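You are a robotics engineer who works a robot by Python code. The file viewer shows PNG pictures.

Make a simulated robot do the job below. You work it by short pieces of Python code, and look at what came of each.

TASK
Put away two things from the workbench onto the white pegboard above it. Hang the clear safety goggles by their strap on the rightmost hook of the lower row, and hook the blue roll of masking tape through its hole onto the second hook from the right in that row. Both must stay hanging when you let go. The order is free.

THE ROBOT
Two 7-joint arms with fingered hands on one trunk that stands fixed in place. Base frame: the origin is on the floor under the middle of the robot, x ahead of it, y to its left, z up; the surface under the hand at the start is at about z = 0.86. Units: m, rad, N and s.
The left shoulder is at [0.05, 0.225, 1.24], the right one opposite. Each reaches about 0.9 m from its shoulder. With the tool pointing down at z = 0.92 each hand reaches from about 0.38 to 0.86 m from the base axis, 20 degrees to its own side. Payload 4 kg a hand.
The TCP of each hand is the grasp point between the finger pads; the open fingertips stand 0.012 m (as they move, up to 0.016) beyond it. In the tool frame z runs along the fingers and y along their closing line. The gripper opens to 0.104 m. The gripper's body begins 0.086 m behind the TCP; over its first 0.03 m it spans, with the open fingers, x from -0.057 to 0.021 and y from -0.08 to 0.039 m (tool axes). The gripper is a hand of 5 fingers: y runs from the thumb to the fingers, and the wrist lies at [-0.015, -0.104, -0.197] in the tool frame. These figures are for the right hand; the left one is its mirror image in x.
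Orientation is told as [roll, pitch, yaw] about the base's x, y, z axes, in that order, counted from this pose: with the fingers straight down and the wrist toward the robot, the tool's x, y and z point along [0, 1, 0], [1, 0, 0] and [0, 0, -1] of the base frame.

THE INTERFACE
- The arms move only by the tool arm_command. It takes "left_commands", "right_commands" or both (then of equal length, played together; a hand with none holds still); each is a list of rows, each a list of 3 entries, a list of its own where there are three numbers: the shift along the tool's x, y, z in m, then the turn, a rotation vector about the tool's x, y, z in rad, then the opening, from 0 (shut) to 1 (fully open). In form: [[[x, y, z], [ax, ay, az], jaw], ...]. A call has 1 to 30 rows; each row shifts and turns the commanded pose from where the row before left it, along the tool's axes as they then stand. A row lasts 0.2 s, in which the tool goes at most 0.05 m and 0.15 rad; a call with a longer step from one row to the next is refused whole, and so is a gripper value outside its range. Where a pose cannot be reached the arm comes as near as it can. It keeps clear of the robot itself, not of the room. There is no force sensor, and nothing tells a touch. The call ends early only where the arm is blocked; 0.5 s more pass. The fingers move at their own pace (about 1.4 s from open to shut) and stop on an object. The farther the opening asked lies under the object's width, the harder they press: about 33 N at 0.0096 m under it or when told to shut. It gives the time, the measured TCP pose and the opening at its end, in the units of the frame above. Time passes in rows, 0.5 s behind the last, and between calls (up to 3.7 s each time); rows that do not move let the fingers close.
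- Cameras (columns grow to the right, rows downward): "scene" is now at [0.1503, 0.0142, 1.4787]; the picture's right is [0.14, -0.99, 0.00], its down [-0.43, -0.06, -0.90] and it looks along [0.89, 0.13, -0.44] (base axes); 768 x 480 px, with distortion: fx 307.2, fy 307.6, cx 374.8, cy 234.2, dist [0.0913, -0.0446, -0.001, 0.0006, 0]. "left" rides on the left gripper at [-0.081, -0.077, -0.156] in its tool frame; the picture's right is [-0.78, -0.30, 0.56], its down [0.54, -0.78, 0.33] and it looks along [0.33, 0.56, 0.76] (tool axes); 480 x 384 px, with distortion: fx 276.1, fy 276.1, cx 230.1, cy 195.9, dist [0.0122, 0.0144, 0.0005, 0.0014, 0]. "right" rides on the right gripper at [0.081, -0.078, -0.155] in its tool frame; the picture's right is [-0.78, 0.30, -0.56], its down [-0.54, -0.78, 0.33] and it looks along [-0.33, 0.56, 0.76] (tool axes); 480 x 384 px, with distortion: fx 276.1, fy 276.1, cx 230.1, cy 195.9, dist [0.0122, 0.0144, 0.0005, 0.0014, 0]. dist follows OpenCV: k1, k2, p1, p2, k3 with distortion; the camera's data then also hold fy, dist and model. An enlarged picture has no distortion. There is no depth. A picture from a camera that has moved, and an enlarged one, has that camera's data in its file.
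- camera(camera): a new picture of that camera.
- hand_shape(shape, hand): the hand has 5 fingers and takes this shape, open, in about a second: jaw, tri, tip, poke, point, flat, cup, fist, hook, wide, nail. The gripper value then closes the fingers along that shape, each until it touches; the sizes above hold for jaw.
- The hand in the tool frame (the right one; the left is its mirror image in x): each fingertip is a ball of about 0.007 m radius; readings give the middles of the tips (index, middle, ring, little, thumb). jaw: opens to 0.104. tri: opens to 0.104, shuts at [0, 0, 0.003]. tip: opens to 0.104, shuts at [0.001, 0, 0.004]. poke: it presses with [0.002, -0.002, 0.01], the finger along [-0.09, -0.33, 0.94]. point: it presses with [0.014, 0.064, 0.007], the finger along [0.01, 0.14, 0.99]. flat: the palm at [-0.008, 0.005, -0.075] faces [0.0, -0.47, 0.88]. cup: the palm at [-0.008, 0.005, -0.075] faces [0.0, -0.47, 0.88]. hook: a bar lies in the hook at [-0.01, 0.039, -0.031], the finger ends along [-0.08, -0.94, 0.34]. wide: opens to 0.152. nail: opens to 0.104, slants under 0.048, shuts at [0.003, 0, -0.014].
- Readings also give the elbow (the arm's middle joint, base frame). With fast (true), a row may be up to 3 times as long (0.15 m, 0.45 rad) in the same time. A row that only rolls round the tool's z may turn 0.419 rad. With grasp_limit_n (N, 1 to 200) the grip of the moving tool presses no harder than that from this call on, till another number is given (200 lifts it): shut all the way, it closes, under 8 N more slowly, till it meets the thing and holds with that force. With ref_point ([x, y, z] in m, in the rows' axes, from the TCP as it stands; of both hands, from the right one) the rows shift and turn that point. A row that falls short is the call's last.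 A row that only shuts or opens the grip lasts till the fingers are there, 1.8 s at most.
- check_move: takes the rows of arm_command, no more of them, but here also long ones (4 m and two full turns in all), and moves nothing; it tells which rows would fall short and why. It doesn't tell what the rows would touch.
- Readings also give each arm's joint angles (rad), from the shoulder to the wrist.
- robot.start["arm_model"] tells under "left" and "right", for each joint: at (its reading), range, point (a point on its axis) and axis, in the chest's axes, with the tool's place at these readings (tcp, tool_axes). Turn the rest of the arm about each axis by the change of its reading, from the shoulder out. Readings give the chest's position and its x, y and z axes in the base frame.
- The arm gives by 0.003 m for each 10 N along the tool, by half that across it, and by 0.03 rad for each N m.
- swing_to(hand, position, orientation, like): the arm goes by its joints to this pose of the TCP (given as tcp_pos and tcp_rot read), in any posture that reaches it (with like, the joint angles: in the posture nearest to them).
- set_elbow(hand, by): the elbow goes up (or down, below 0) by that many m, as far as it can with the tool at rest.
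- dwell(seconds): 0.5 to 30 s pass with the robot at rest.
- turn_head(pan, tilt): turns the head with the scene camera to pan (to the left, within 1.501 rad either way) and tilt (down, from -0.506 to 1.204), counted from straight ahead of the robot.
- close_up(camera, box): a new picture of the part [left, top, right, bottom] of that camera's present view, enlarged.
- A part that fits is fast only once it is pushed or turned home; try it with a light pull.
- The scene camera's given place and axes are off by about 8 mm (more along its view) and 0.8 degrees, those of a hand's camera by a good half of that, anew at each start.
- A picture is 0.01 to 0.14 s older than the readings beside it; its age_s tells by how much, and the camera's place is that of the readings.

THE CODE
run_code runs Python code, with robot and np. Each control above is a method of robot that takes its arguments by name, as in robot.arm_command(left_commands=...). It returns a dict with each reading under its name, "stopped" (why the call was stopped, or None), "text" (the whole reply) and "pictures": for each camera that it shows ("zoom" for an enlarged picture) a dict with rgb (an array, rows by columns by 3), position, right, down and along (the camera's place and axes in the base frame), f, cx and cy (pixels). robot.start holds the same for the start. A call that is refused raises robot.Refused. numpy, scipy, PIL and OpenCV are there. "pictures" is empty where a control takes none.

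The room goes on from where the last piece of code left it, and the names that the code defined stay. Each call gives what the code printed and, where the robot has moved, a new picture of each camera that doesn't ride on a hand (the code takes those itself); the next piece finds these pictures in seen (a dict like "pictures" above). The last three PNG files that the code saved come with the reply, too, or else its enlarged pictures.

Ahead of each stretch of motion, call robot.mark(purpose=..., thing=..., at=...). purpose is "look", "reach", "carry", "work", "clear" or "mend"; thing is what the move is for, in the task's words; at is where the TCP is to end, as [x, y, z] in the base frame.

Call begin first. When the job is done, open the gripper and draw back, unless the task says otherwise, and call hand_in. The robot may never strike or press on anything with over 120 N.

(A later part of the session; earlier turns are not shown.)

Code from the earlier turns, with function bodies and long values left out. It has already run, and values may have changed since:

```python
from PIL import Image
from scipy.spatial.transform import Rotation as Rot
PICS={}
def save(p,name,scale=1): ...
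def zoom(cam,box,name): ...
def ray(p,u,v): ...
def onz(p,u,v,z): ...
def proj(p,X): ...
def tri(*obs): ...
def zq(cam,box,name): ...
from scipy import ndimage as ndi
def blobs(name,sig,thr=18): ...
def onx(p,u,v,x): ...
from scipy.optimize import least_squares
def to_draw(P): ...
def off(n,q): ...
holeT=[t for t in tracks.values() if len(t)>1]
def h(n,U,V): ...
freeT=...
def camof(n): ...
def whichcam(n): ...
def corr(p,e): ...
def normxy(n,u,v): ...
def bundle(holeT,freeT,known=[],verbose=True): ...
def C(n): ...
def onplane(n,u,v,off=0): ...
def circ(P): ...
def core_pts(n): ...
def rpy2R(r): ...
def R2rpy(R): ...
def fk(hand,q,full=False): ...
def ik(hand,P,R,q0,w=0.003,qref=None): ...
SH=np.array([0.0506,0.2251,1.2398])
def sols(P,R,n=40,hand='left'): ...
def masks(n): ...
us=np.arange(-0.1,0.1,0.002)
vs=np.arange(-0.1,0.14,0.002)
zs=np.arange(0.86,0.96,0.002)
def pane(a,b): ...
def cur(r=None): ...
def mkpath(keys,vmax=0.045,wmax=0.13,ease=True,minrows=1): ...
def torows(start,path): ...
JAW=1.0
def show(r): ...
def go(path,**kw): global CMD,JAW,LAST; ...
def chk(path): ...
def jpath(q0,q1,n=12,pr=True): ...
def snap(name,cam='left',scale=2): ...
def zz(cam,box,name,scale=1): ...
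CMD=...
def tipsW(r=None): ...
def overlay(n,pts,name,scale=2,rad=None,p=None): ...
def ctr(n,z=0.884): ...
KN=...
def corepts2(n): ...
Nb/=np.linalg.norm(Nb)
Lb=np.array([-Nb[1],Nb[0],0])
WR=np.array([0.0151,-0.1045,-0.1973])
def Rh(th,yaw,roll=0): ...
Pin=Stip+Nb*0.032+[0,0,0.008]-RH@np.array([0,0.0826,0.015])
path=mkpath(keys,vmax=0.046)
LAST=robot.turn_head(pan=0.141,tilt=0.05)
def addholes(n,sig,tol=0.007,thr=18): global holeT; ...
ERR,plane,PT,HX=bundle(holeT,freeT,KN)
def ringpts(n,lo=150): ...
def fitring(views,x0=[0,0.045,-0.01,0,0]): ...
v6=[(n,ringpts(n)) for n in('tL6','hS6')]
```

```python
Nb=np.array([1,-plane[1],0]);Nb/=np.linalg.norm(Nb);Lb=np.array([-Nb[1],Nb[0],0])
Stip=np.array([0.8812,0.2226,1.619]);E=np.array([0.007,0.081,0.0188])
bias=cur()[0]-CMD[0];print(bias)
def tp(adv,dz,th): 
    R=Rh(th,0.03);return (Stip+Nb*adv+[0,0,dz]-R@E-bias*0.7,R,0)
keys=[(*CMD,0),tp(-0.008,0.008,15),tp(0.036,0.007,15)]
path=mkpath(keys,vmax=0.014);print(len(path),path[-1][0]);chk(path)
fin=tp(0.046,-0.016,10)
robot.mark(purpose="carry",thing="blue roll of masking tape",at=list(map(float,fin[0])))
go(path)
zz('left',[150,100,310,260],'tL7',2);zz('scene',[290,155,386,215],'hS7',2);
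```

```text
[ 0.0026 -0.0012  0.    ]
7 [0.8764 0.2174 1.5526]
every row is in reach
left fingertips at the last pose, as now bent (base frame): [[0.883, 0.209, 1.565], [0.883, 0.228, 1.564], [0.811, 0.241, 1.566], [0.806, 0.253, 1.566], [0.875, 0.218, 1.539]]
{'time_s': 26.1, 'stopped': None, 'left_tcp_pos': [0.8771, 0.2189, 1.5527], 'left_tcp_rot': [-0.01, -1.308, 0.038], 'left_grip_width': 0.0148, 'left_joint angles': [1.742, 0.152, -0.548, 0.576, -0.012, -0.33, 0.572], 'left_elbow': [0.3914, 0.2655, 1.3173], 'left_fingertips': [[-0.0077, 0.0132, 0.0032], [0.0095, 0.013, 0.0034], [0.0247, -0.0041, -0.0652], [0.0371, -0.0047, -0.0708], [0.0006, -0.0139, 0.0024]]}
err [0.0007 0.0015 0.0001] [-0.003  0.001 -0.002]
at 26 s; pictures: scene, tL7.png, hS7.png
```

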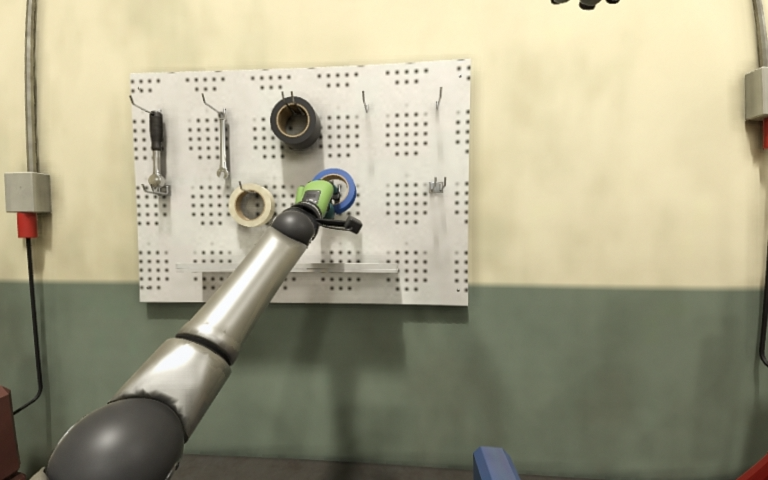

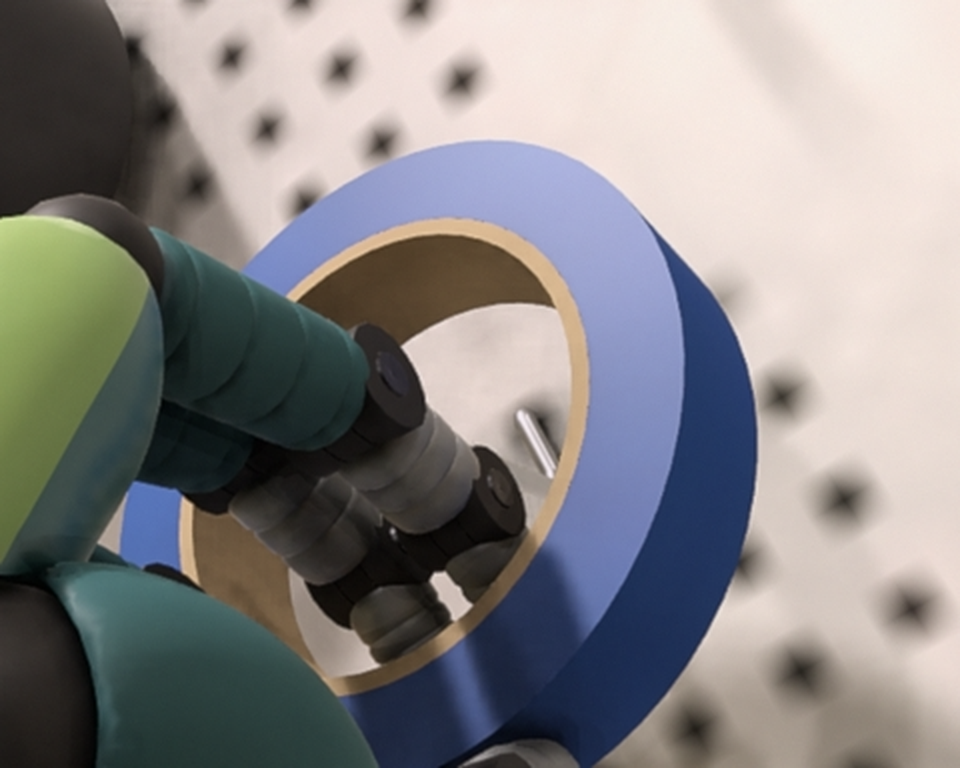

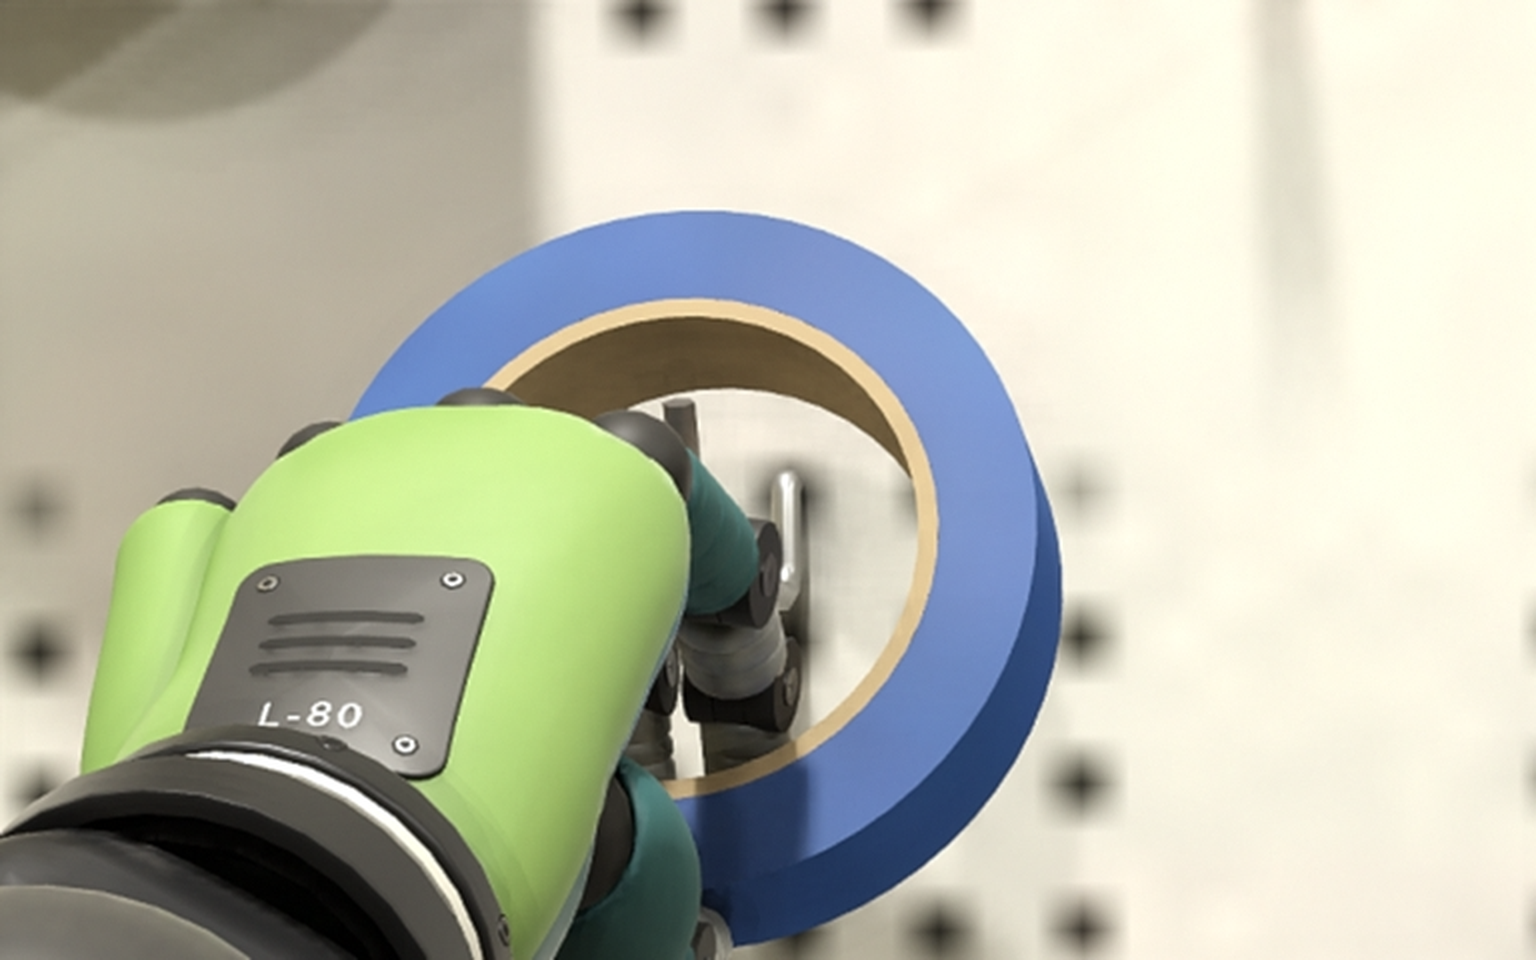

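```python
bias=cur()[0]-CMD[0]
fin=tp(0.046,-0.016,11);print(fin[0],np.linalg.norm(fin[0]+fin[1]@WR-SH))
path=mkpath([(*CMD,0),tp(0.043,-0.004,14),fin],vmax=0.008,wmax=0.03);print(len(path));chk(path)
robot.mark(purpose="carry",thing="blue roll of masking tape",at=list(map(float,fin[0])))
go(path)
zz('left',[150,100,310,260],'tL8',2);zz('scene',[290,160,386,220],'hS8',2);
print(fitring([(n,ringpts(n)) for n in('tL8','hS8')]))
```

```text
[0.893  0.2163 1.527 ] 0.6665472424845998
6
every row is in reach
left fingertips at the last pose, as now bent (base frame): [[0.899, 0.209, 1.54], [0.898, 0.227, 1.539], [0.827, 0.24, 1.536], [0.821, 0.252, 1.536], [0.892, 0.218, 1.513]]
{'time_s': 27.8, 'stopped': None, 'left_tcp_pos': [0.8918, 0.2161, 1.527], 'left_tcp_rot': [-0.014, -1.381, 0.04], 'left_grip_width': 0.0148, 'left_joint angles': [1.669, 0.099, -0.374, 0.538, -0.349, -0.188, 0.719], 'left_elbow': [0.3935, 0.2483, 1.2926], 'left_fingertips': [[-0.0077, 0.0132, 0.0032], [0.0095, 0.013, 0.0034], [0.0247, -0.0041, -0.0652], [0.0371, -0.0047, -0.0708], [0.0006, -0.0139, 0.0024]]}
err [-0.0012 -0.0002 -0.    ] [-0.003 -0.002 -0.004]
(array([ 0.0073,  0.0464, -0.0063,  0.0544,  0.0279]), np.float64(0.0004695561776395768))
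at 28 s; pictures: scene, tL8.png, hS8.png
```

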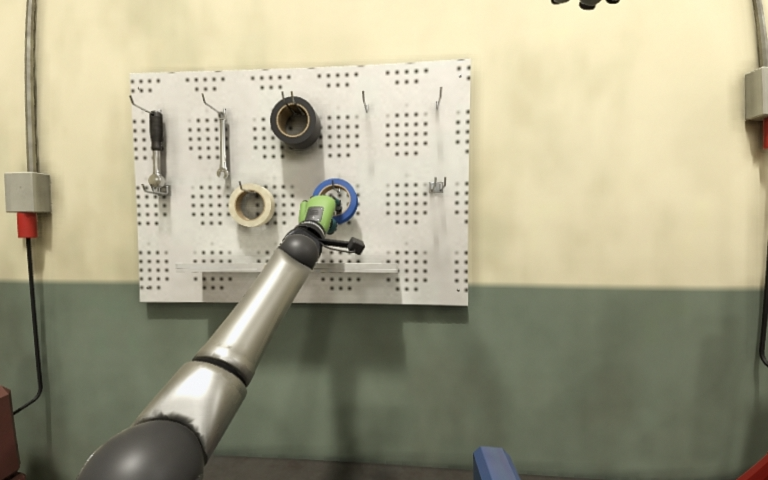

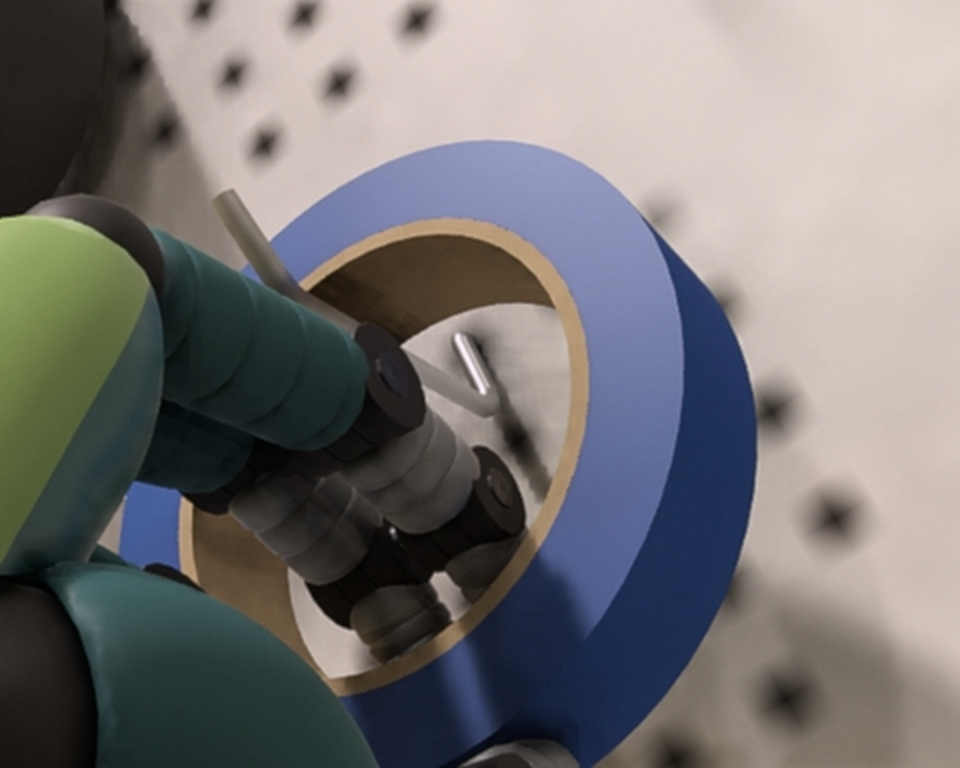

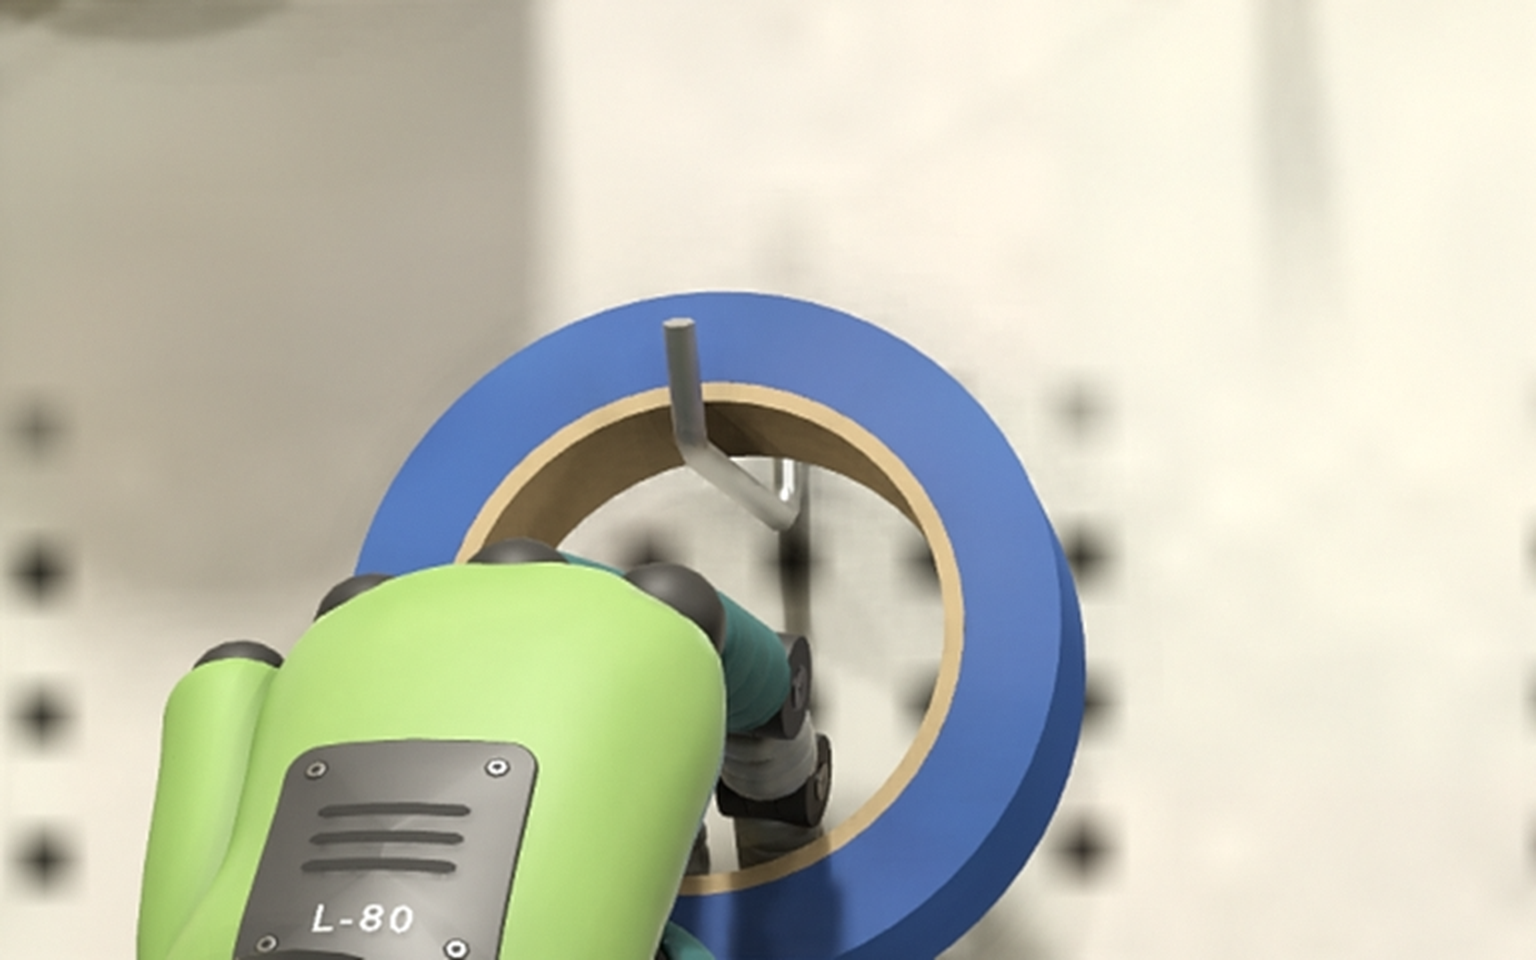

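```python
P0,R0c=CMD
Pd=P0-[0,0,0.003]
robot.mark(purpose="carry",thing="blue roll of masking tape",at=list(map(float,Pd)))
Pb=Pd-Nb*0.10+[0,-0.005,-0.02]
path=[(P0-[0,0,0.002],R0c,0),(Pd,R0c,0)]
go(path)
robot.mark(purpose="clear",thing="blue roll of masking tape",at=list(map(float,Pb)))
path=[(Pd,R0c,0.36),(Pd,R0c,0.36)]+mkpath([(Pd,R0c,0.36),(Pd-Nb*0.04+[0,0,-0.001],R0c,0.36),(Pb,Rh(18,0.0),0.45)],vmax=0.022)
go(path)
snap('L9');zz('scene',[270,150,430,250],'hS9',2);
```

```text
{'time_s': 28.5, 'stopped': None, 'left_tcp_pos': [0.8928, 0.2165, 1.525], 'left_tcp_rot': [-0.012, -1.38, 0.037], 'left_grip_width': 0.0148, 'left_joint angles': [1.667, 0.094, -0.361, 0.531, -0.368, -0.18, 0.724], 'left_elbow': [0.3963, 0.2523, 1.29], 'left_fingertips': [[-0.0077, 0.0132, 0.0032], [0.0095, 0.013, 0.0034], [0.0247, -0.0041, -0.0652], [0.0371, -0.0047, -0.0708], [0.0006, -0.0139, 0.0024]]}
err [-0.0002  0.0002  0.001 ] [-0.002 -0.001 -0.005]
{'time_s': 31.7, 'stopped': None, 'left_tcp_pos': [0.7927, 0.2071, 1.5031], 'left_tcp_rot': [-0.006, -1.259, 0.013], 'left_grip_width': 0.0464, 'left_joint angles': [1.454, 0.344, -0.541, 1.281, 0.049, -0.728, 0.593], 'left_elbow': [0.382, 0.3341, 1.2174], 'left_fingertips': [[-0.009, 0.0307, 0.0043], [0.0082, 0.0305, 0.0042], [0.026, -0.0072, -0.0546], [0.0358, -0.0076, -0.0627], [-0.0006, -0.0308, 0.0034]]}
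err [-0.0004  0.0018 -0.0009] [-0.002 -0.002  0.007]
at 32 s; pictures: scene, L9.png, hS9.png
```

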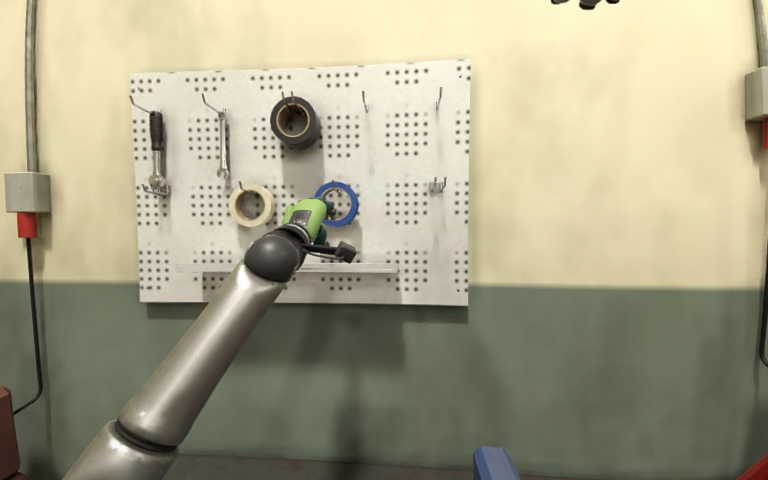

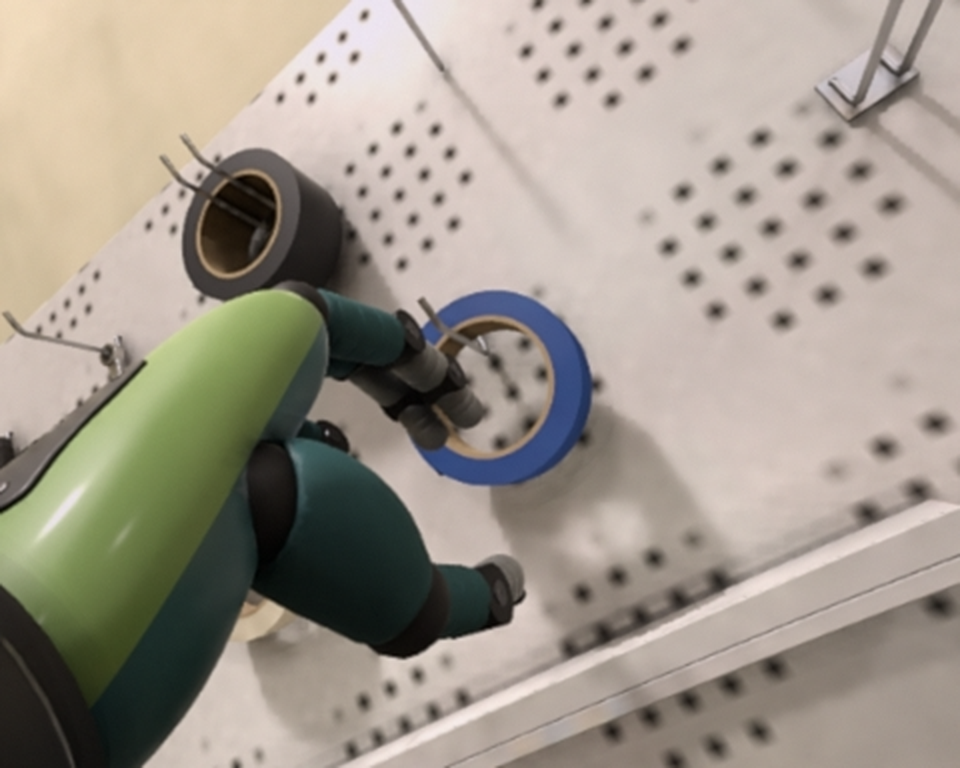

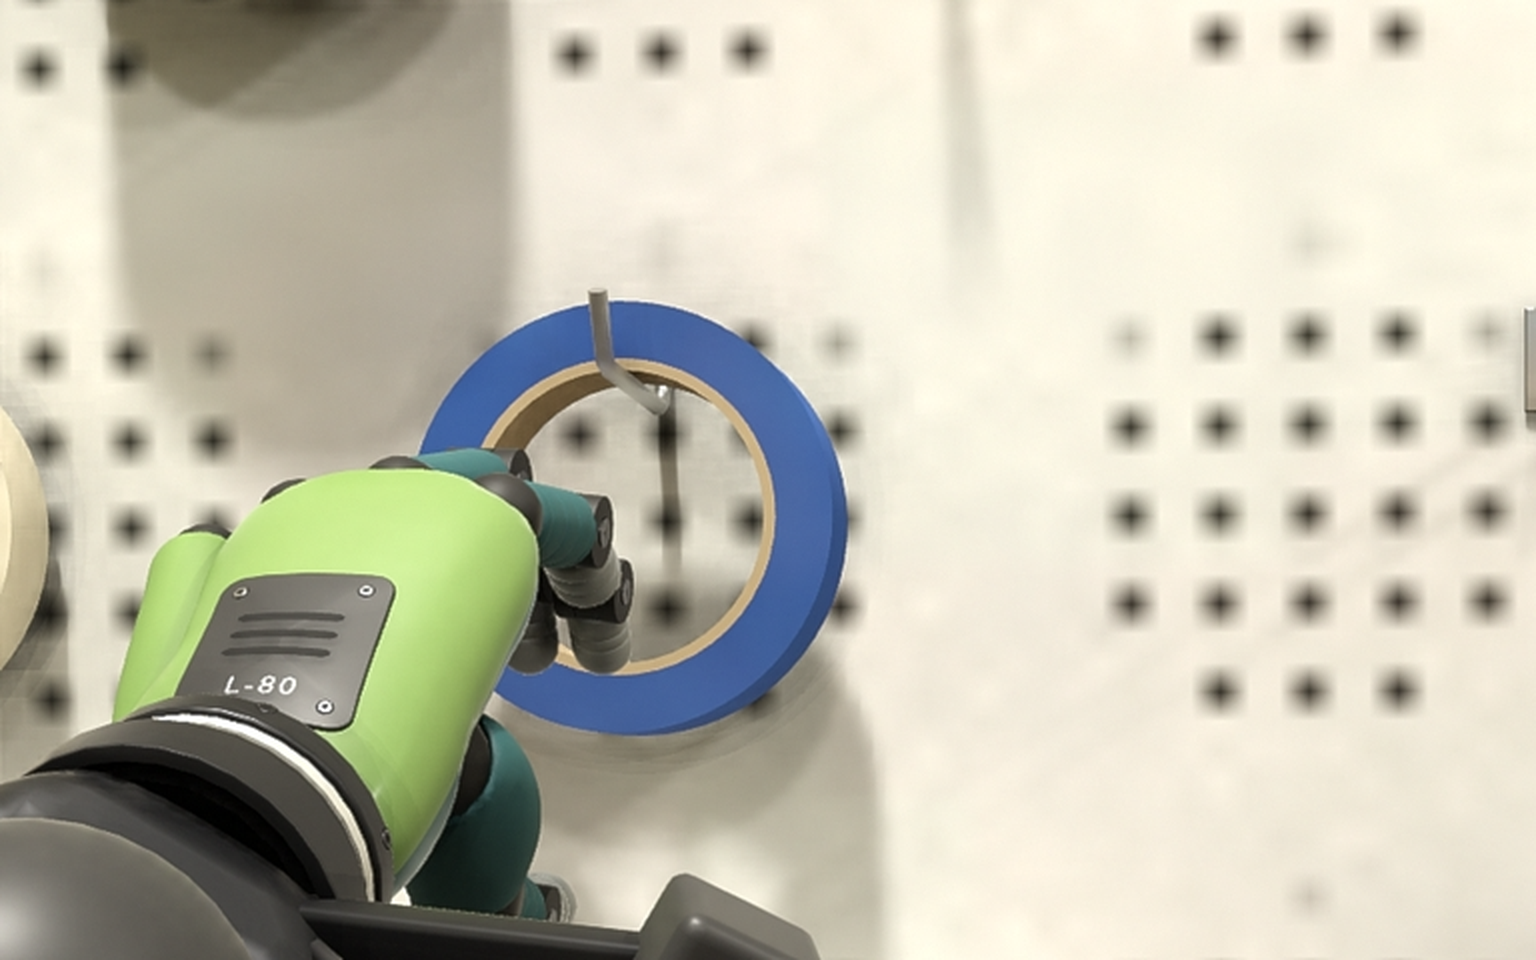

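```python
addholes('L9',2.5,tol=0.005)
freeT['Stip']+=[h('tL8',224,195),h('L9',423,301)]
ERR,plane,PT,HX=bundle(holeT,freeT,KN,verbose=False)
for k in ('tipL','tipR','bendL','bendR','Stip','strapFarTop','strapFarBot','strapNearTop','strapNearBot'): print(k,PT[k])
ef=(PT['strapFarTop']+PT['strapFarBot'])/2;en=(PT['strapNearTop']+PT['strapNearBot'])/2
G0=(ef+en)/2;print(G0);G0[2]=0;Gu=ef-en;Gu[2]=0;Gu/=np.linalg.norm(Gu);Gv=np.array([Gu[1],-Gu[0],0]);print(Gu,np.degrees(np.arctan2(Gv[1],Gv[0])))
def masks2(n,thr):
    im=PICS[n]['rgb'].astype(int);blue=(im[...,2]-im[...,0]>8);g=im.mean(2)
    white=(g>thr)&~blue;lab,k=ndi.label(white);white=ndi.binary_fill_holes(lab==(np.bincount(lab.ravel())[1:].argmax()+1))
    return ndi.binary_dilation(white),blue
U,V,Z=np.meshgrid(us,vs,zs,indexing='ij');W=(G0+U[...,None]*Gu+V[...,None]*Gv+Z[...,None]*np.array([0,0,1.])).reshape(-1,3)
inw=np.ones(len(W),bool);inb=inw.copy()
for n,thr in [('g0',135),('g2',135),('gL',150),('gR',125),('gL2',120)]:
    w,b=masks2(n,thr);p=C(n);R=np.array([p['right'],p['down'],p['along']]);c=(W-p['position'])@R.T
    u=np.clip(np.round(c[:,0]/c[:,2]*p['f']+p['cx']).astype(int),0,w.shape[1]-1);v=np.clip(np.round(c[:,1]/c[:,2]*p['f']+p['cy']).astype(int),0,w.shape[0]-1)
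    inw&=w[v,u];inb&=ndi.binary_dilation(b|(w if n=='gL2' else False),iterations=2)[v,u]
inw=inw.reshape(U.shape);inb=inb.reshape(U.shape)
rows=[pane(inw[i].T[::-1],inb[i].T[::-1]) for i in (50,35,65)]+[pane(inw.any(0).T[::-1],inb.any(0).T[::-1])]
top=np.vstack([pane(inw[:,:,k][::-1],inb.any(2)[::-1]) for k in (30,18)])
Image.fromarray(np.hstack([top,np.vstack(rows)])).save('carve.png')
for k in range(0,len(zs),2):
    a=vs[inw[50,:,k]];b=vs[inb[50,:,k]&(vs<0.1)]
    print(round(zs[k],3),(float(a.min().round(3)),float(a.max().round(3))) if len(a) else None,(float(b.min().round(3)),float(b.max().round(3))) if len(b) else None)
def gp(u,v,z): return G0+u*Gu+v*Gv+[0,0,z]
overlay('gL2',[gp(0,v,z) for v in(-0.074,-0.034) for z in np.arange(0.86,0.951,0.01)]+[gp(0,0.08,z) for z in np.arange(0.86,0.901,0.01)],'o1')
```

```text
L9 63 119 [ 0.0001 -0.0006  0.0007] [0.0001 0.0006 0.0007]
tipL [ 0.8872 -0.0202  1.6201]
tipR [ 0.8889 -0.0423  1.62  ]
bendL [ 0.8941 -0.0203  1.6028]
bendR [ 0.8959 -0.0422  1.6029]
Stip [0.8802 0.222  1.6193]
strapFarTop [0.6893 0.1527 0.9098]
strapFarBot [0.6882 0.1553 0.8895]
strapNearTop [0.5453 0.1035 0.9064]
strapNearBot [0.5432 0.1064 0.8905]
[0.6165 0.1295 0.8991]
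[0.947  0.3213 0.    ] -71.2554158692741
0.86 (-0.052, -0.034) (0.082, 0.084)
0.864 (-0.056, -0.034) (0.082, 0.082)
0.868 (-0.06, -0.034) (0.08, 0.084)
0.872 (-0.064, -0.036) (0.08, 0.084)
0.876 (-0.068, -0.036) (0.08, 0.084)
0.88 (-0.072, -0.036) (0.08, 0.082)
0.884 (-0.074, -0.036) None
0.888 (-0.074, -0.036) None
0.892 (-0.072, -0.034) None
0.896 (-0.072, -0.034) None
0.9 (-0.072, -0.034) None
0.904 (-0.07, -0.032) None
0.908 (-0.072, -0.032) None
0.912 (-0.072, -0.032) None
0.916 (-0.072, -0.032) None
0.92 (-0.074, -0.034) None
0.924 (-0.074, -0.034) None
0.928 (-0.074, -0.034) None
0.932 (-0.074, -0.036) None
0.936 (-0.074, -0.036) None
0.94 (-0.074, -0.044) None
0.944 (-0.074, -0.05) None
0.948 (-0.072, -0.056) None
0.952 (-0.072, -0.06) None
0.956 (-0.07, -0.066) None
at 32 s; pictures: carve.png, o1.png
```

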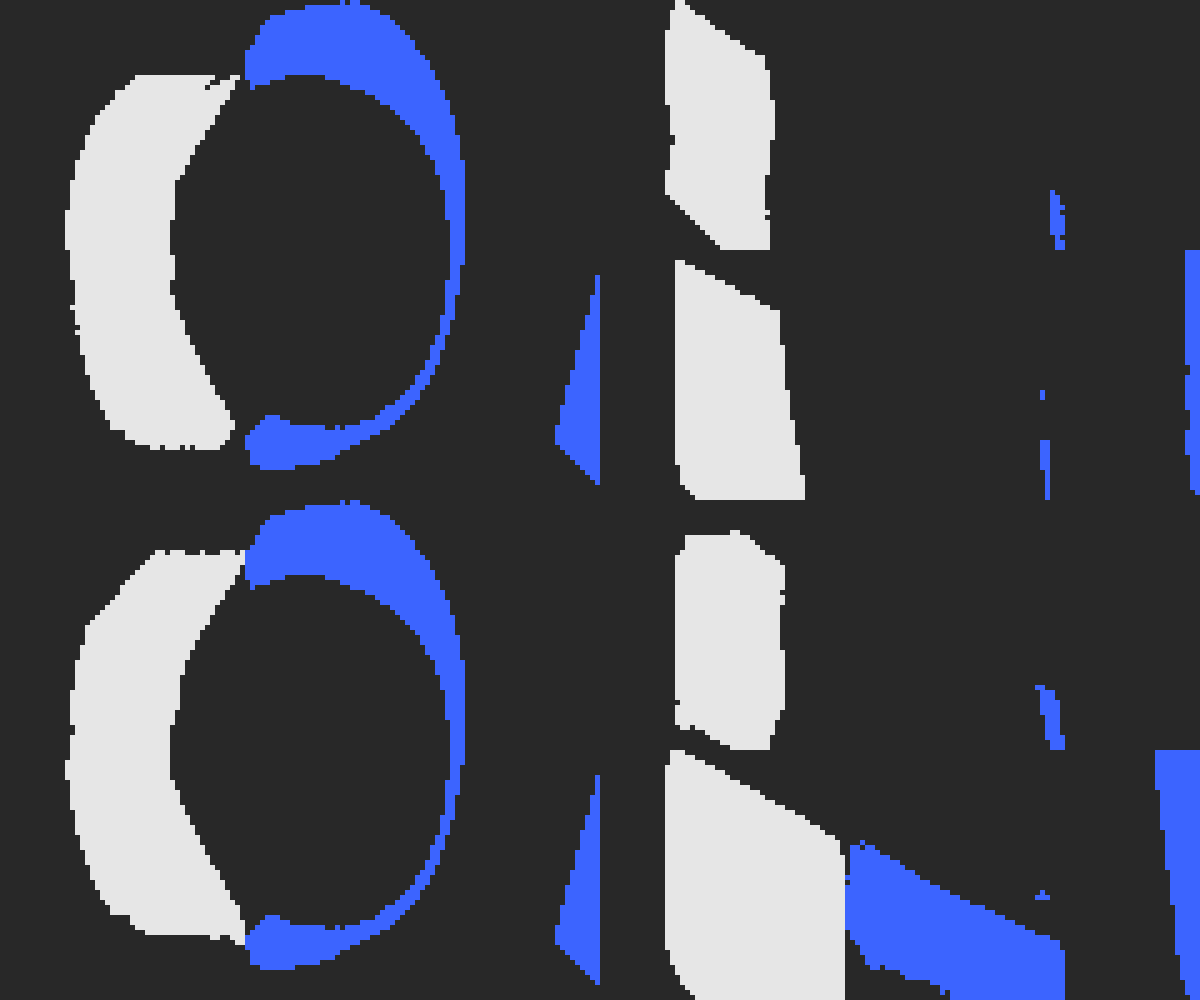

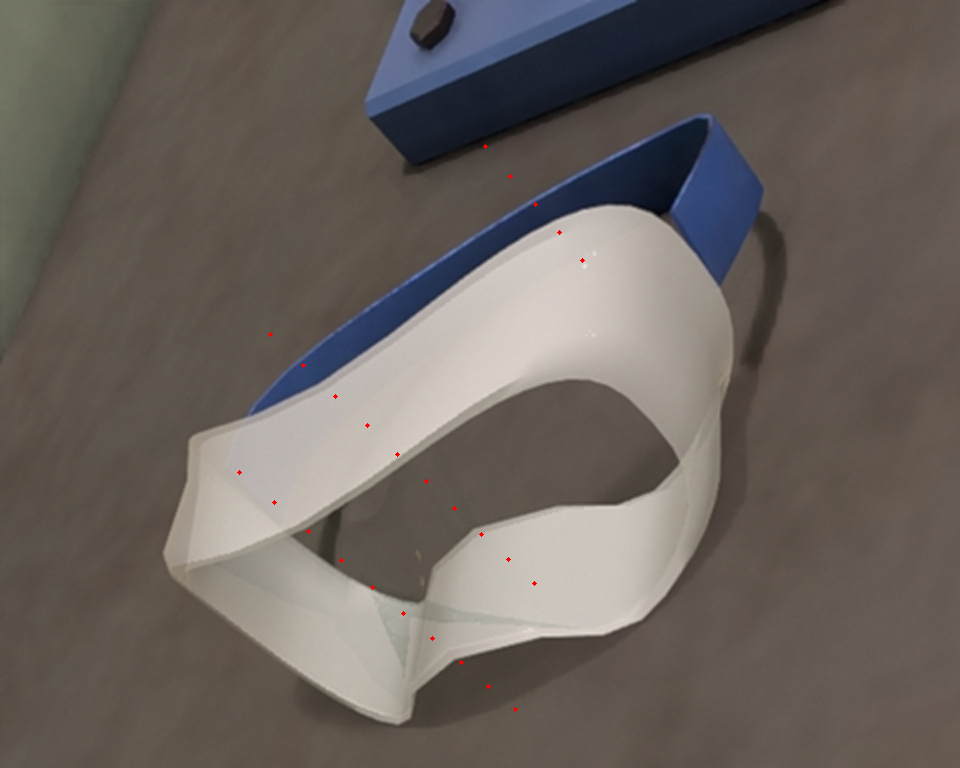

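```python
yawG=np.arctan2(Gv[1],Gv[0]);RG=rpy2R([0,0,yawG]);PGg=gp(0,-0.054,0.924);print(PGg)
robot.mark(purpose="reach",thing="clear safety goggles",at=list(map(float,PGg)))
LAST=robot.turn_head(pan=0.141,tilt=0.39)
zz('scene',[290,355,418,470],'g10')
overlay('g10',[PT[k] for k in ('strapFarTop','strapFarBot','strapNearTop','strapNearBot')]+[gp(0,-0.074,0.932),gp(0,-0.035,0.935)],'g10',1)
keys=[(*CMD,JAW),(np.array([0.70,0.205,1.39]),rpy2R([0,-0.95,-0.2]),0.55),(np.array([0.615,0.19,1.15]),rpy2R([0,-0.25,-0.98]),0.7),(PGg+[0,0,0.10],RG,0.7),(PGg+[0,0,0.04],RG,0.7)]
path=mkpath(keys,vmax=0.046,wmax=0.14);print(len(path));chk(path)
q=np.array(LAST['left_joint angles'])
for P,R,j in path:
    q,e,er=ik('left',P,R,q,w=0.01);print(P.round(3),R2rpy(R).round(2),q.round(2),round(e,4),fk('left',q,True)[2][3].round(2))
```

```text
[0.5991 0.1806 0.924 ]
17
every row is in reach
left fingertips at the last pose, as now bent (base frame): [[0.6, 0.15, 0.96], [0.616, 0.155, 0.96], [0.621, 0.196, 1.019], [0.631, 0.2, 1.026], [0.589, 0.21, 0.961]]
[0.778 0.205 1.488] [-0.01 -1.21 -0.02] [ 1.43  0.39 -0.54  1.37  0.13 -0.79  0.57] 0.0001 [0.38 0.35 1.21]
[0.748 0.205 1.455] [-0.01 -1.12 -0.07] [ 1.37  0.47 -0.54  1.53  0.27 -0.91  0.55] 0.0001 [0.36 0.37 1.19]
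[0.72  0.205 1.421] [-0.   -1.03 -0.14] [ 1.31  0.55 -0.53  1.65  0.41 -0.99  0.52] 0.0001 [0.35 0.4  1.18]
[0.696 0.205 1.383] [-0.   -0.93 -0.22] [ 1.26  0.62 -0.52  1.74  0.57 -1.04  0.48] 0.0001 [0.33 0.42 1.17]
[0.679 0.204 1.348] [ 0.   -0.83 -0.31] [ 1.22  0.68 -0.51  1.77  0.75 -1.05  0.4 ] 0.0001 [0.32 0.44 1.16]
[0.666 0.203 1.318] [ 0.01 -0.74 -0.41] [ 1.19  0.72 -0.51  1.78  0.92 -1.07  0.3 ] 0.0001 [0.31 0.45 1.15]
[0.654 0.201 1.291] [ 0.01 -0.65 -0.52] [ 1.16  0.75 -0.5   1.76  1.08 -1.09  0.18] 0.0001 [0.3  0.46 1.15]
[0.644 0.199 1.264] [ 0.01 -0.57 -0.62] [ 1.15  0.76 -0.51  1.72  1.22 -1.13  0.05] 0.0001 [0.3  0.46 1.15]
[0.635 0.197 1.236] [ 0.01 -0.48 -0.73] [ 1.13  0.76 -0.52  1.68  1.33 -1.19 -0.08] 0.0001 [0.29 0.46 1.14]
[0.627 0.194 1.206] [ 0.01 -0.39 -0.83] [ 1.12  0.75 -0.53  1.64  1.42 -1.25 -0.2 ] 0.0001 [0.3  0.46 1.14]
[0.619 0.192 1.172] [ 0.   -0.3  -0.93] [ 1.11  0.73 -0.57  1.6   1.47 -1.32 -0.31] 0.0001 [0.3  0.45 1.14]
[0.612 0.189 1.133] [ 0.   -0.21 -1.02] [ 1.09  0.71 -0.61  1.56  1.5  -1.38 -0.41] 0.0 [0.3  0.45 1.13]
[0.606 0.185 1.098] [ 0.   -0.11 -1.12] [ 1.09  0.69 -0.66  1.52  1.5  -1.43 -0.51] 0.0001 [0.3  0.44 1.12]
[0.601 0.182 1.056] [ 0.   -0.03 -1.21] [ 1.07  0.66 -0.72  1.48  1.49 -1.47 -0.61] 0.0001 [0.31 0.43 1.12]
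[0.599 0.181 1.012] [-0.    0.   -1.24] [ 1.01  0.65 -0.75  1.46  1.46 -1.43 -0.67] 0.0 [0.3  0.43 1.1 ]
[0.599 0.181 0.98 ] [-0.    0.   -1.24] [ 0.96  0.65 -0.76  1.45  1.45 -1.38 -0.7 ] 0.0 [0.29 0.43 1.09]
[0.599 0.181 0.964] [-0.    0.   -1.24] [ 0.94  0.65 -0.77  1.44  1.44 -1.36 -0.72] 0.0 [0.29 0.43 1.08]
at 33 s; pictures: scene, g10.png
```

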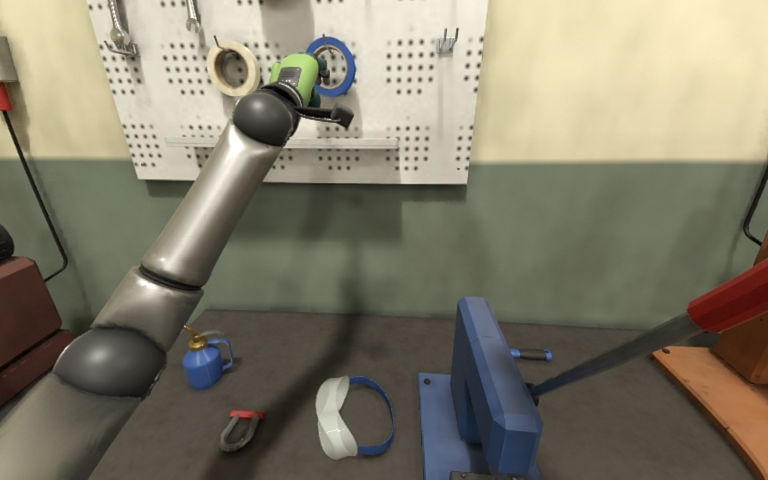

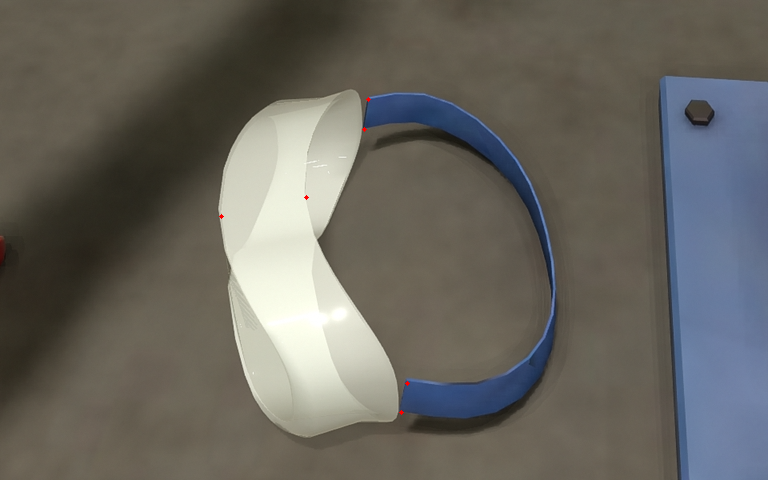

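```python
robot.mark(purpose="reach",thing="clear safety goggles",at=list(map(float,PGg)))
go(path)
snap('L11');zz('scene',[280,340,430,470],'g11',2)
GP=[PT[k] for k in ('strapFarTop','strapFarBot','strapNearTop','strapNearBot')]+[gp(0,-0.074,0.932),gp(0,-0.035,0.935),gp(0,0.081,0.88)]
overlay('g11',GP,'g11',2);overlay('L11',GP,'L11',2)
```

```text
{'time_s': 37.1, 'stopped': None, 'left_tcp_pos': [0.5985, 0.1828, 0.9629], 'left_tcp_rot': [0.0, 0.0, -1.246], 'left_grip_width': 0.0713, 'left_joint angles': [0.953, 0.665, -0.796, 1.436, 1.461, -1.337, -0.728], 'left_elbow': [0.2883, 0.4324, 1.0861], 'left_fingertips': [[-0.0093, 0.0424, 0.0043], [0.0084, 0.0434, 0.0038], [0.026, -0.0072, -0.0546], [0.0358, -0.0076, -0.0627], [0.0005, -0.0434, 0.0037]]}
err [-0.0006  0.0022 -0.0011] [-0.    -0.    -0.002]
at 37 s; pictures: scene, g11.png, L11.png
```

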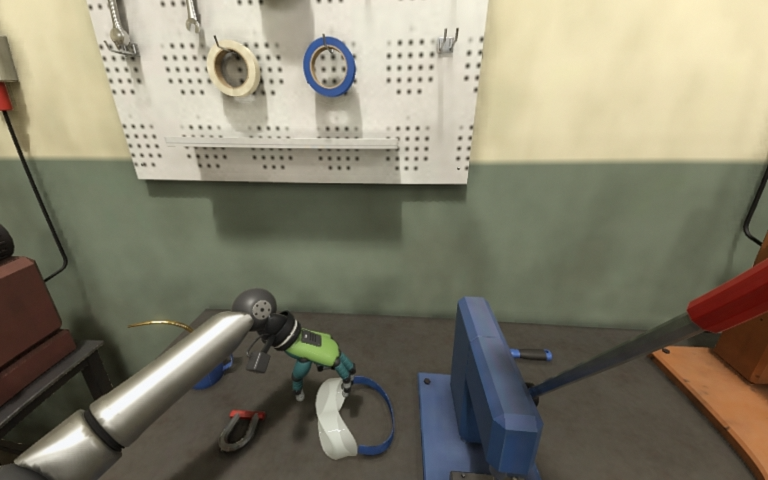

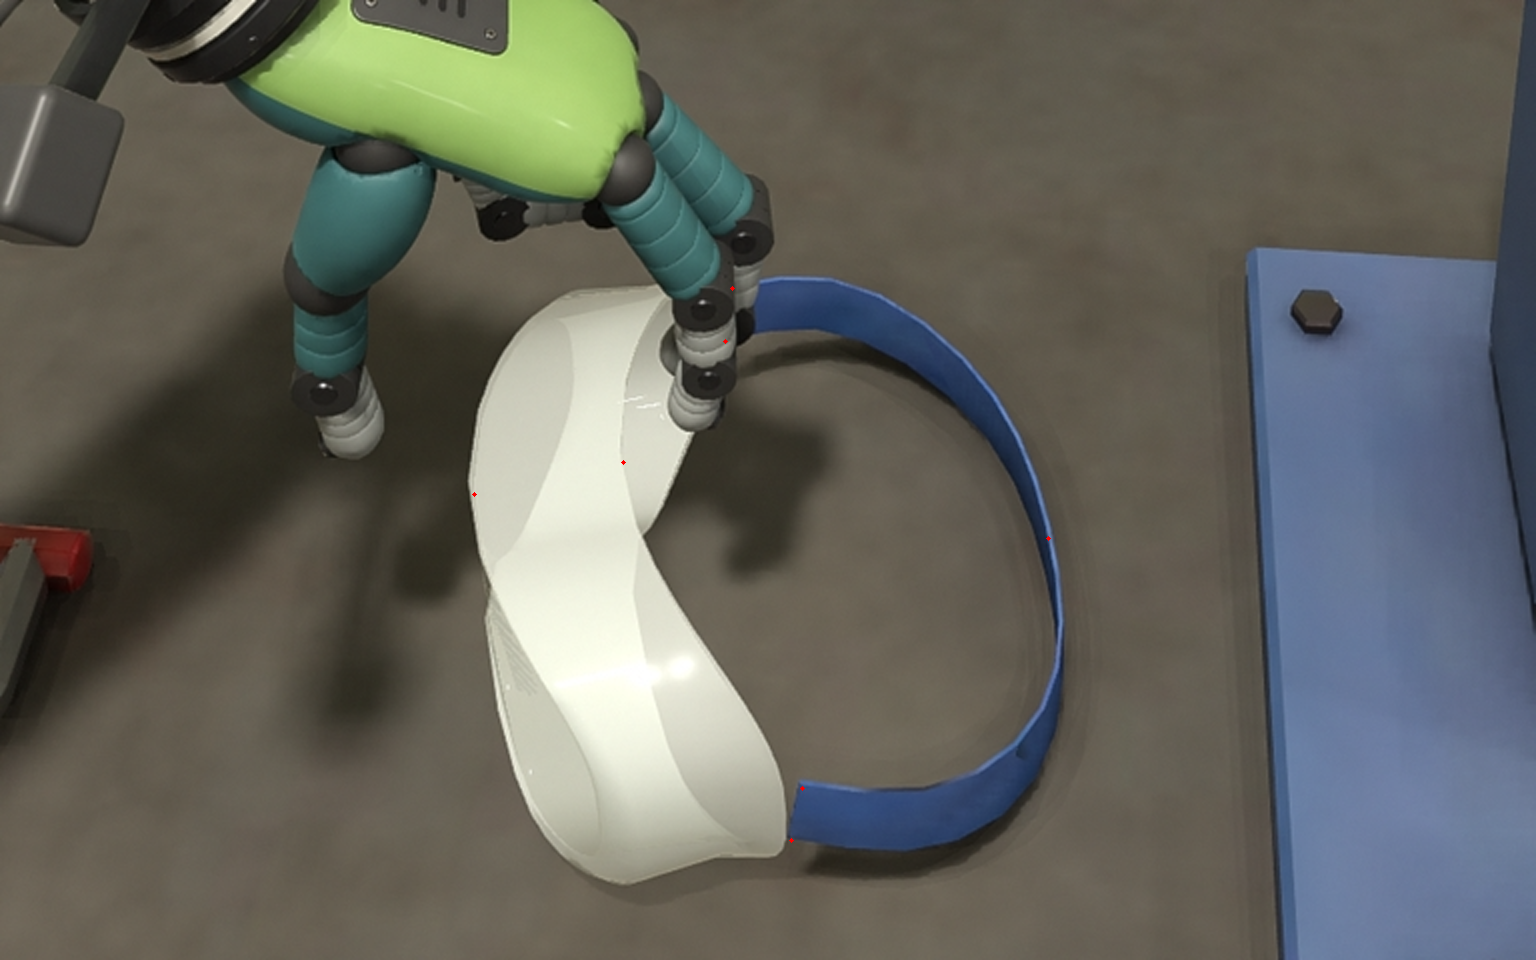

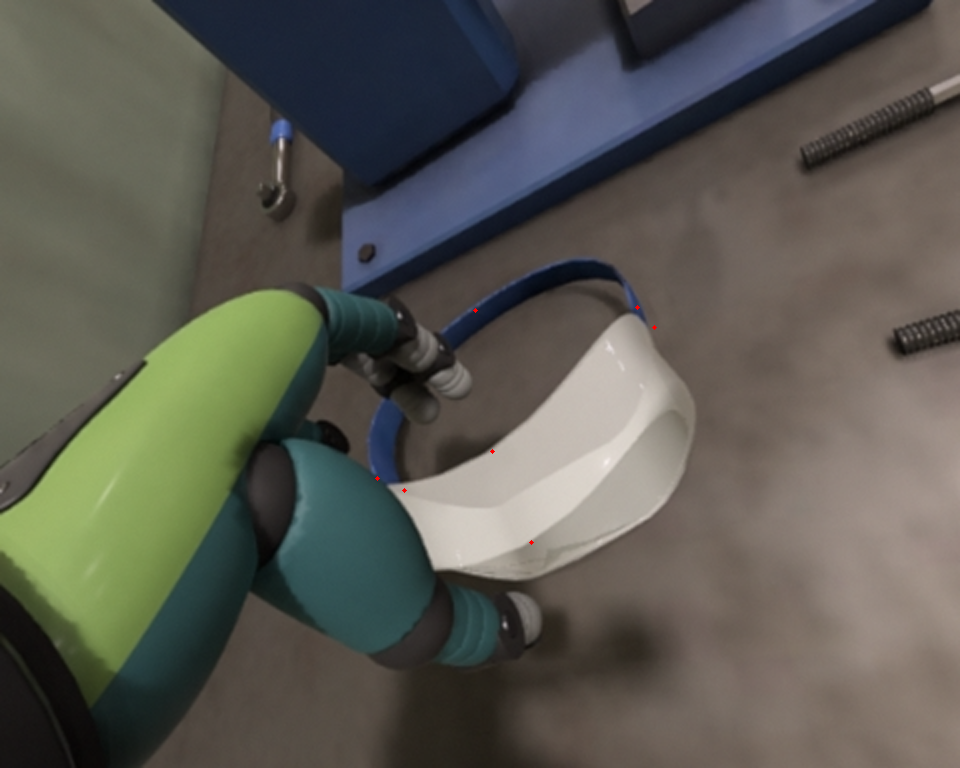

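```python
PGc=PGg+np.array([0.0003,-0.0008,0.0005])
robot.mark(purpose="reach",thing="clear safety goggles",at=list(map(float,PGg)))
path=[(PGc+[0,0,d],RG,j) for d,j in zip([0.030,0.017,0.006,0.001,0,0],[0.7,0.68,0.64,0.58,0.52,0.0])]
go(path,grasp_limit_n=15)
zz('left',[150,70,390,290],'L12',2);zz('scene',[280,340,430,470],'g12',2)
overlay('g12',GP,'g12',2);overlay('L12',GP,'L12',2)
```

```text
{'time_s': 39.8, 'stopped': None, 'left_tcp_pos': [0.6001, 0.1798, 0.9248], 'left_tcp_rot': [-0.002, 0.001, -1.244], 'left_grip_width': 0.0398, 'left_joint angles': [0.915, 0.654, -0.831, 1.396, 1.454, -1.267, -0.775], 'left_elbow': [0.2832, 0.4273, 1.0767], 'left_fingertips': [[-0.0081, 0.0259, 0.004], [0.009, 0.0275, 0.0032], [0.0251, -0.0067, -0.0605], [0.0361, -0.0081, -0.0647], [-0.0001, -0.0269, 0.0036]]}
err [ 0.0007 -0.      0.0003] [ 0.     0.002 -0.   ]
at 40 s; pictures: scene, g12.png, L12.png
```

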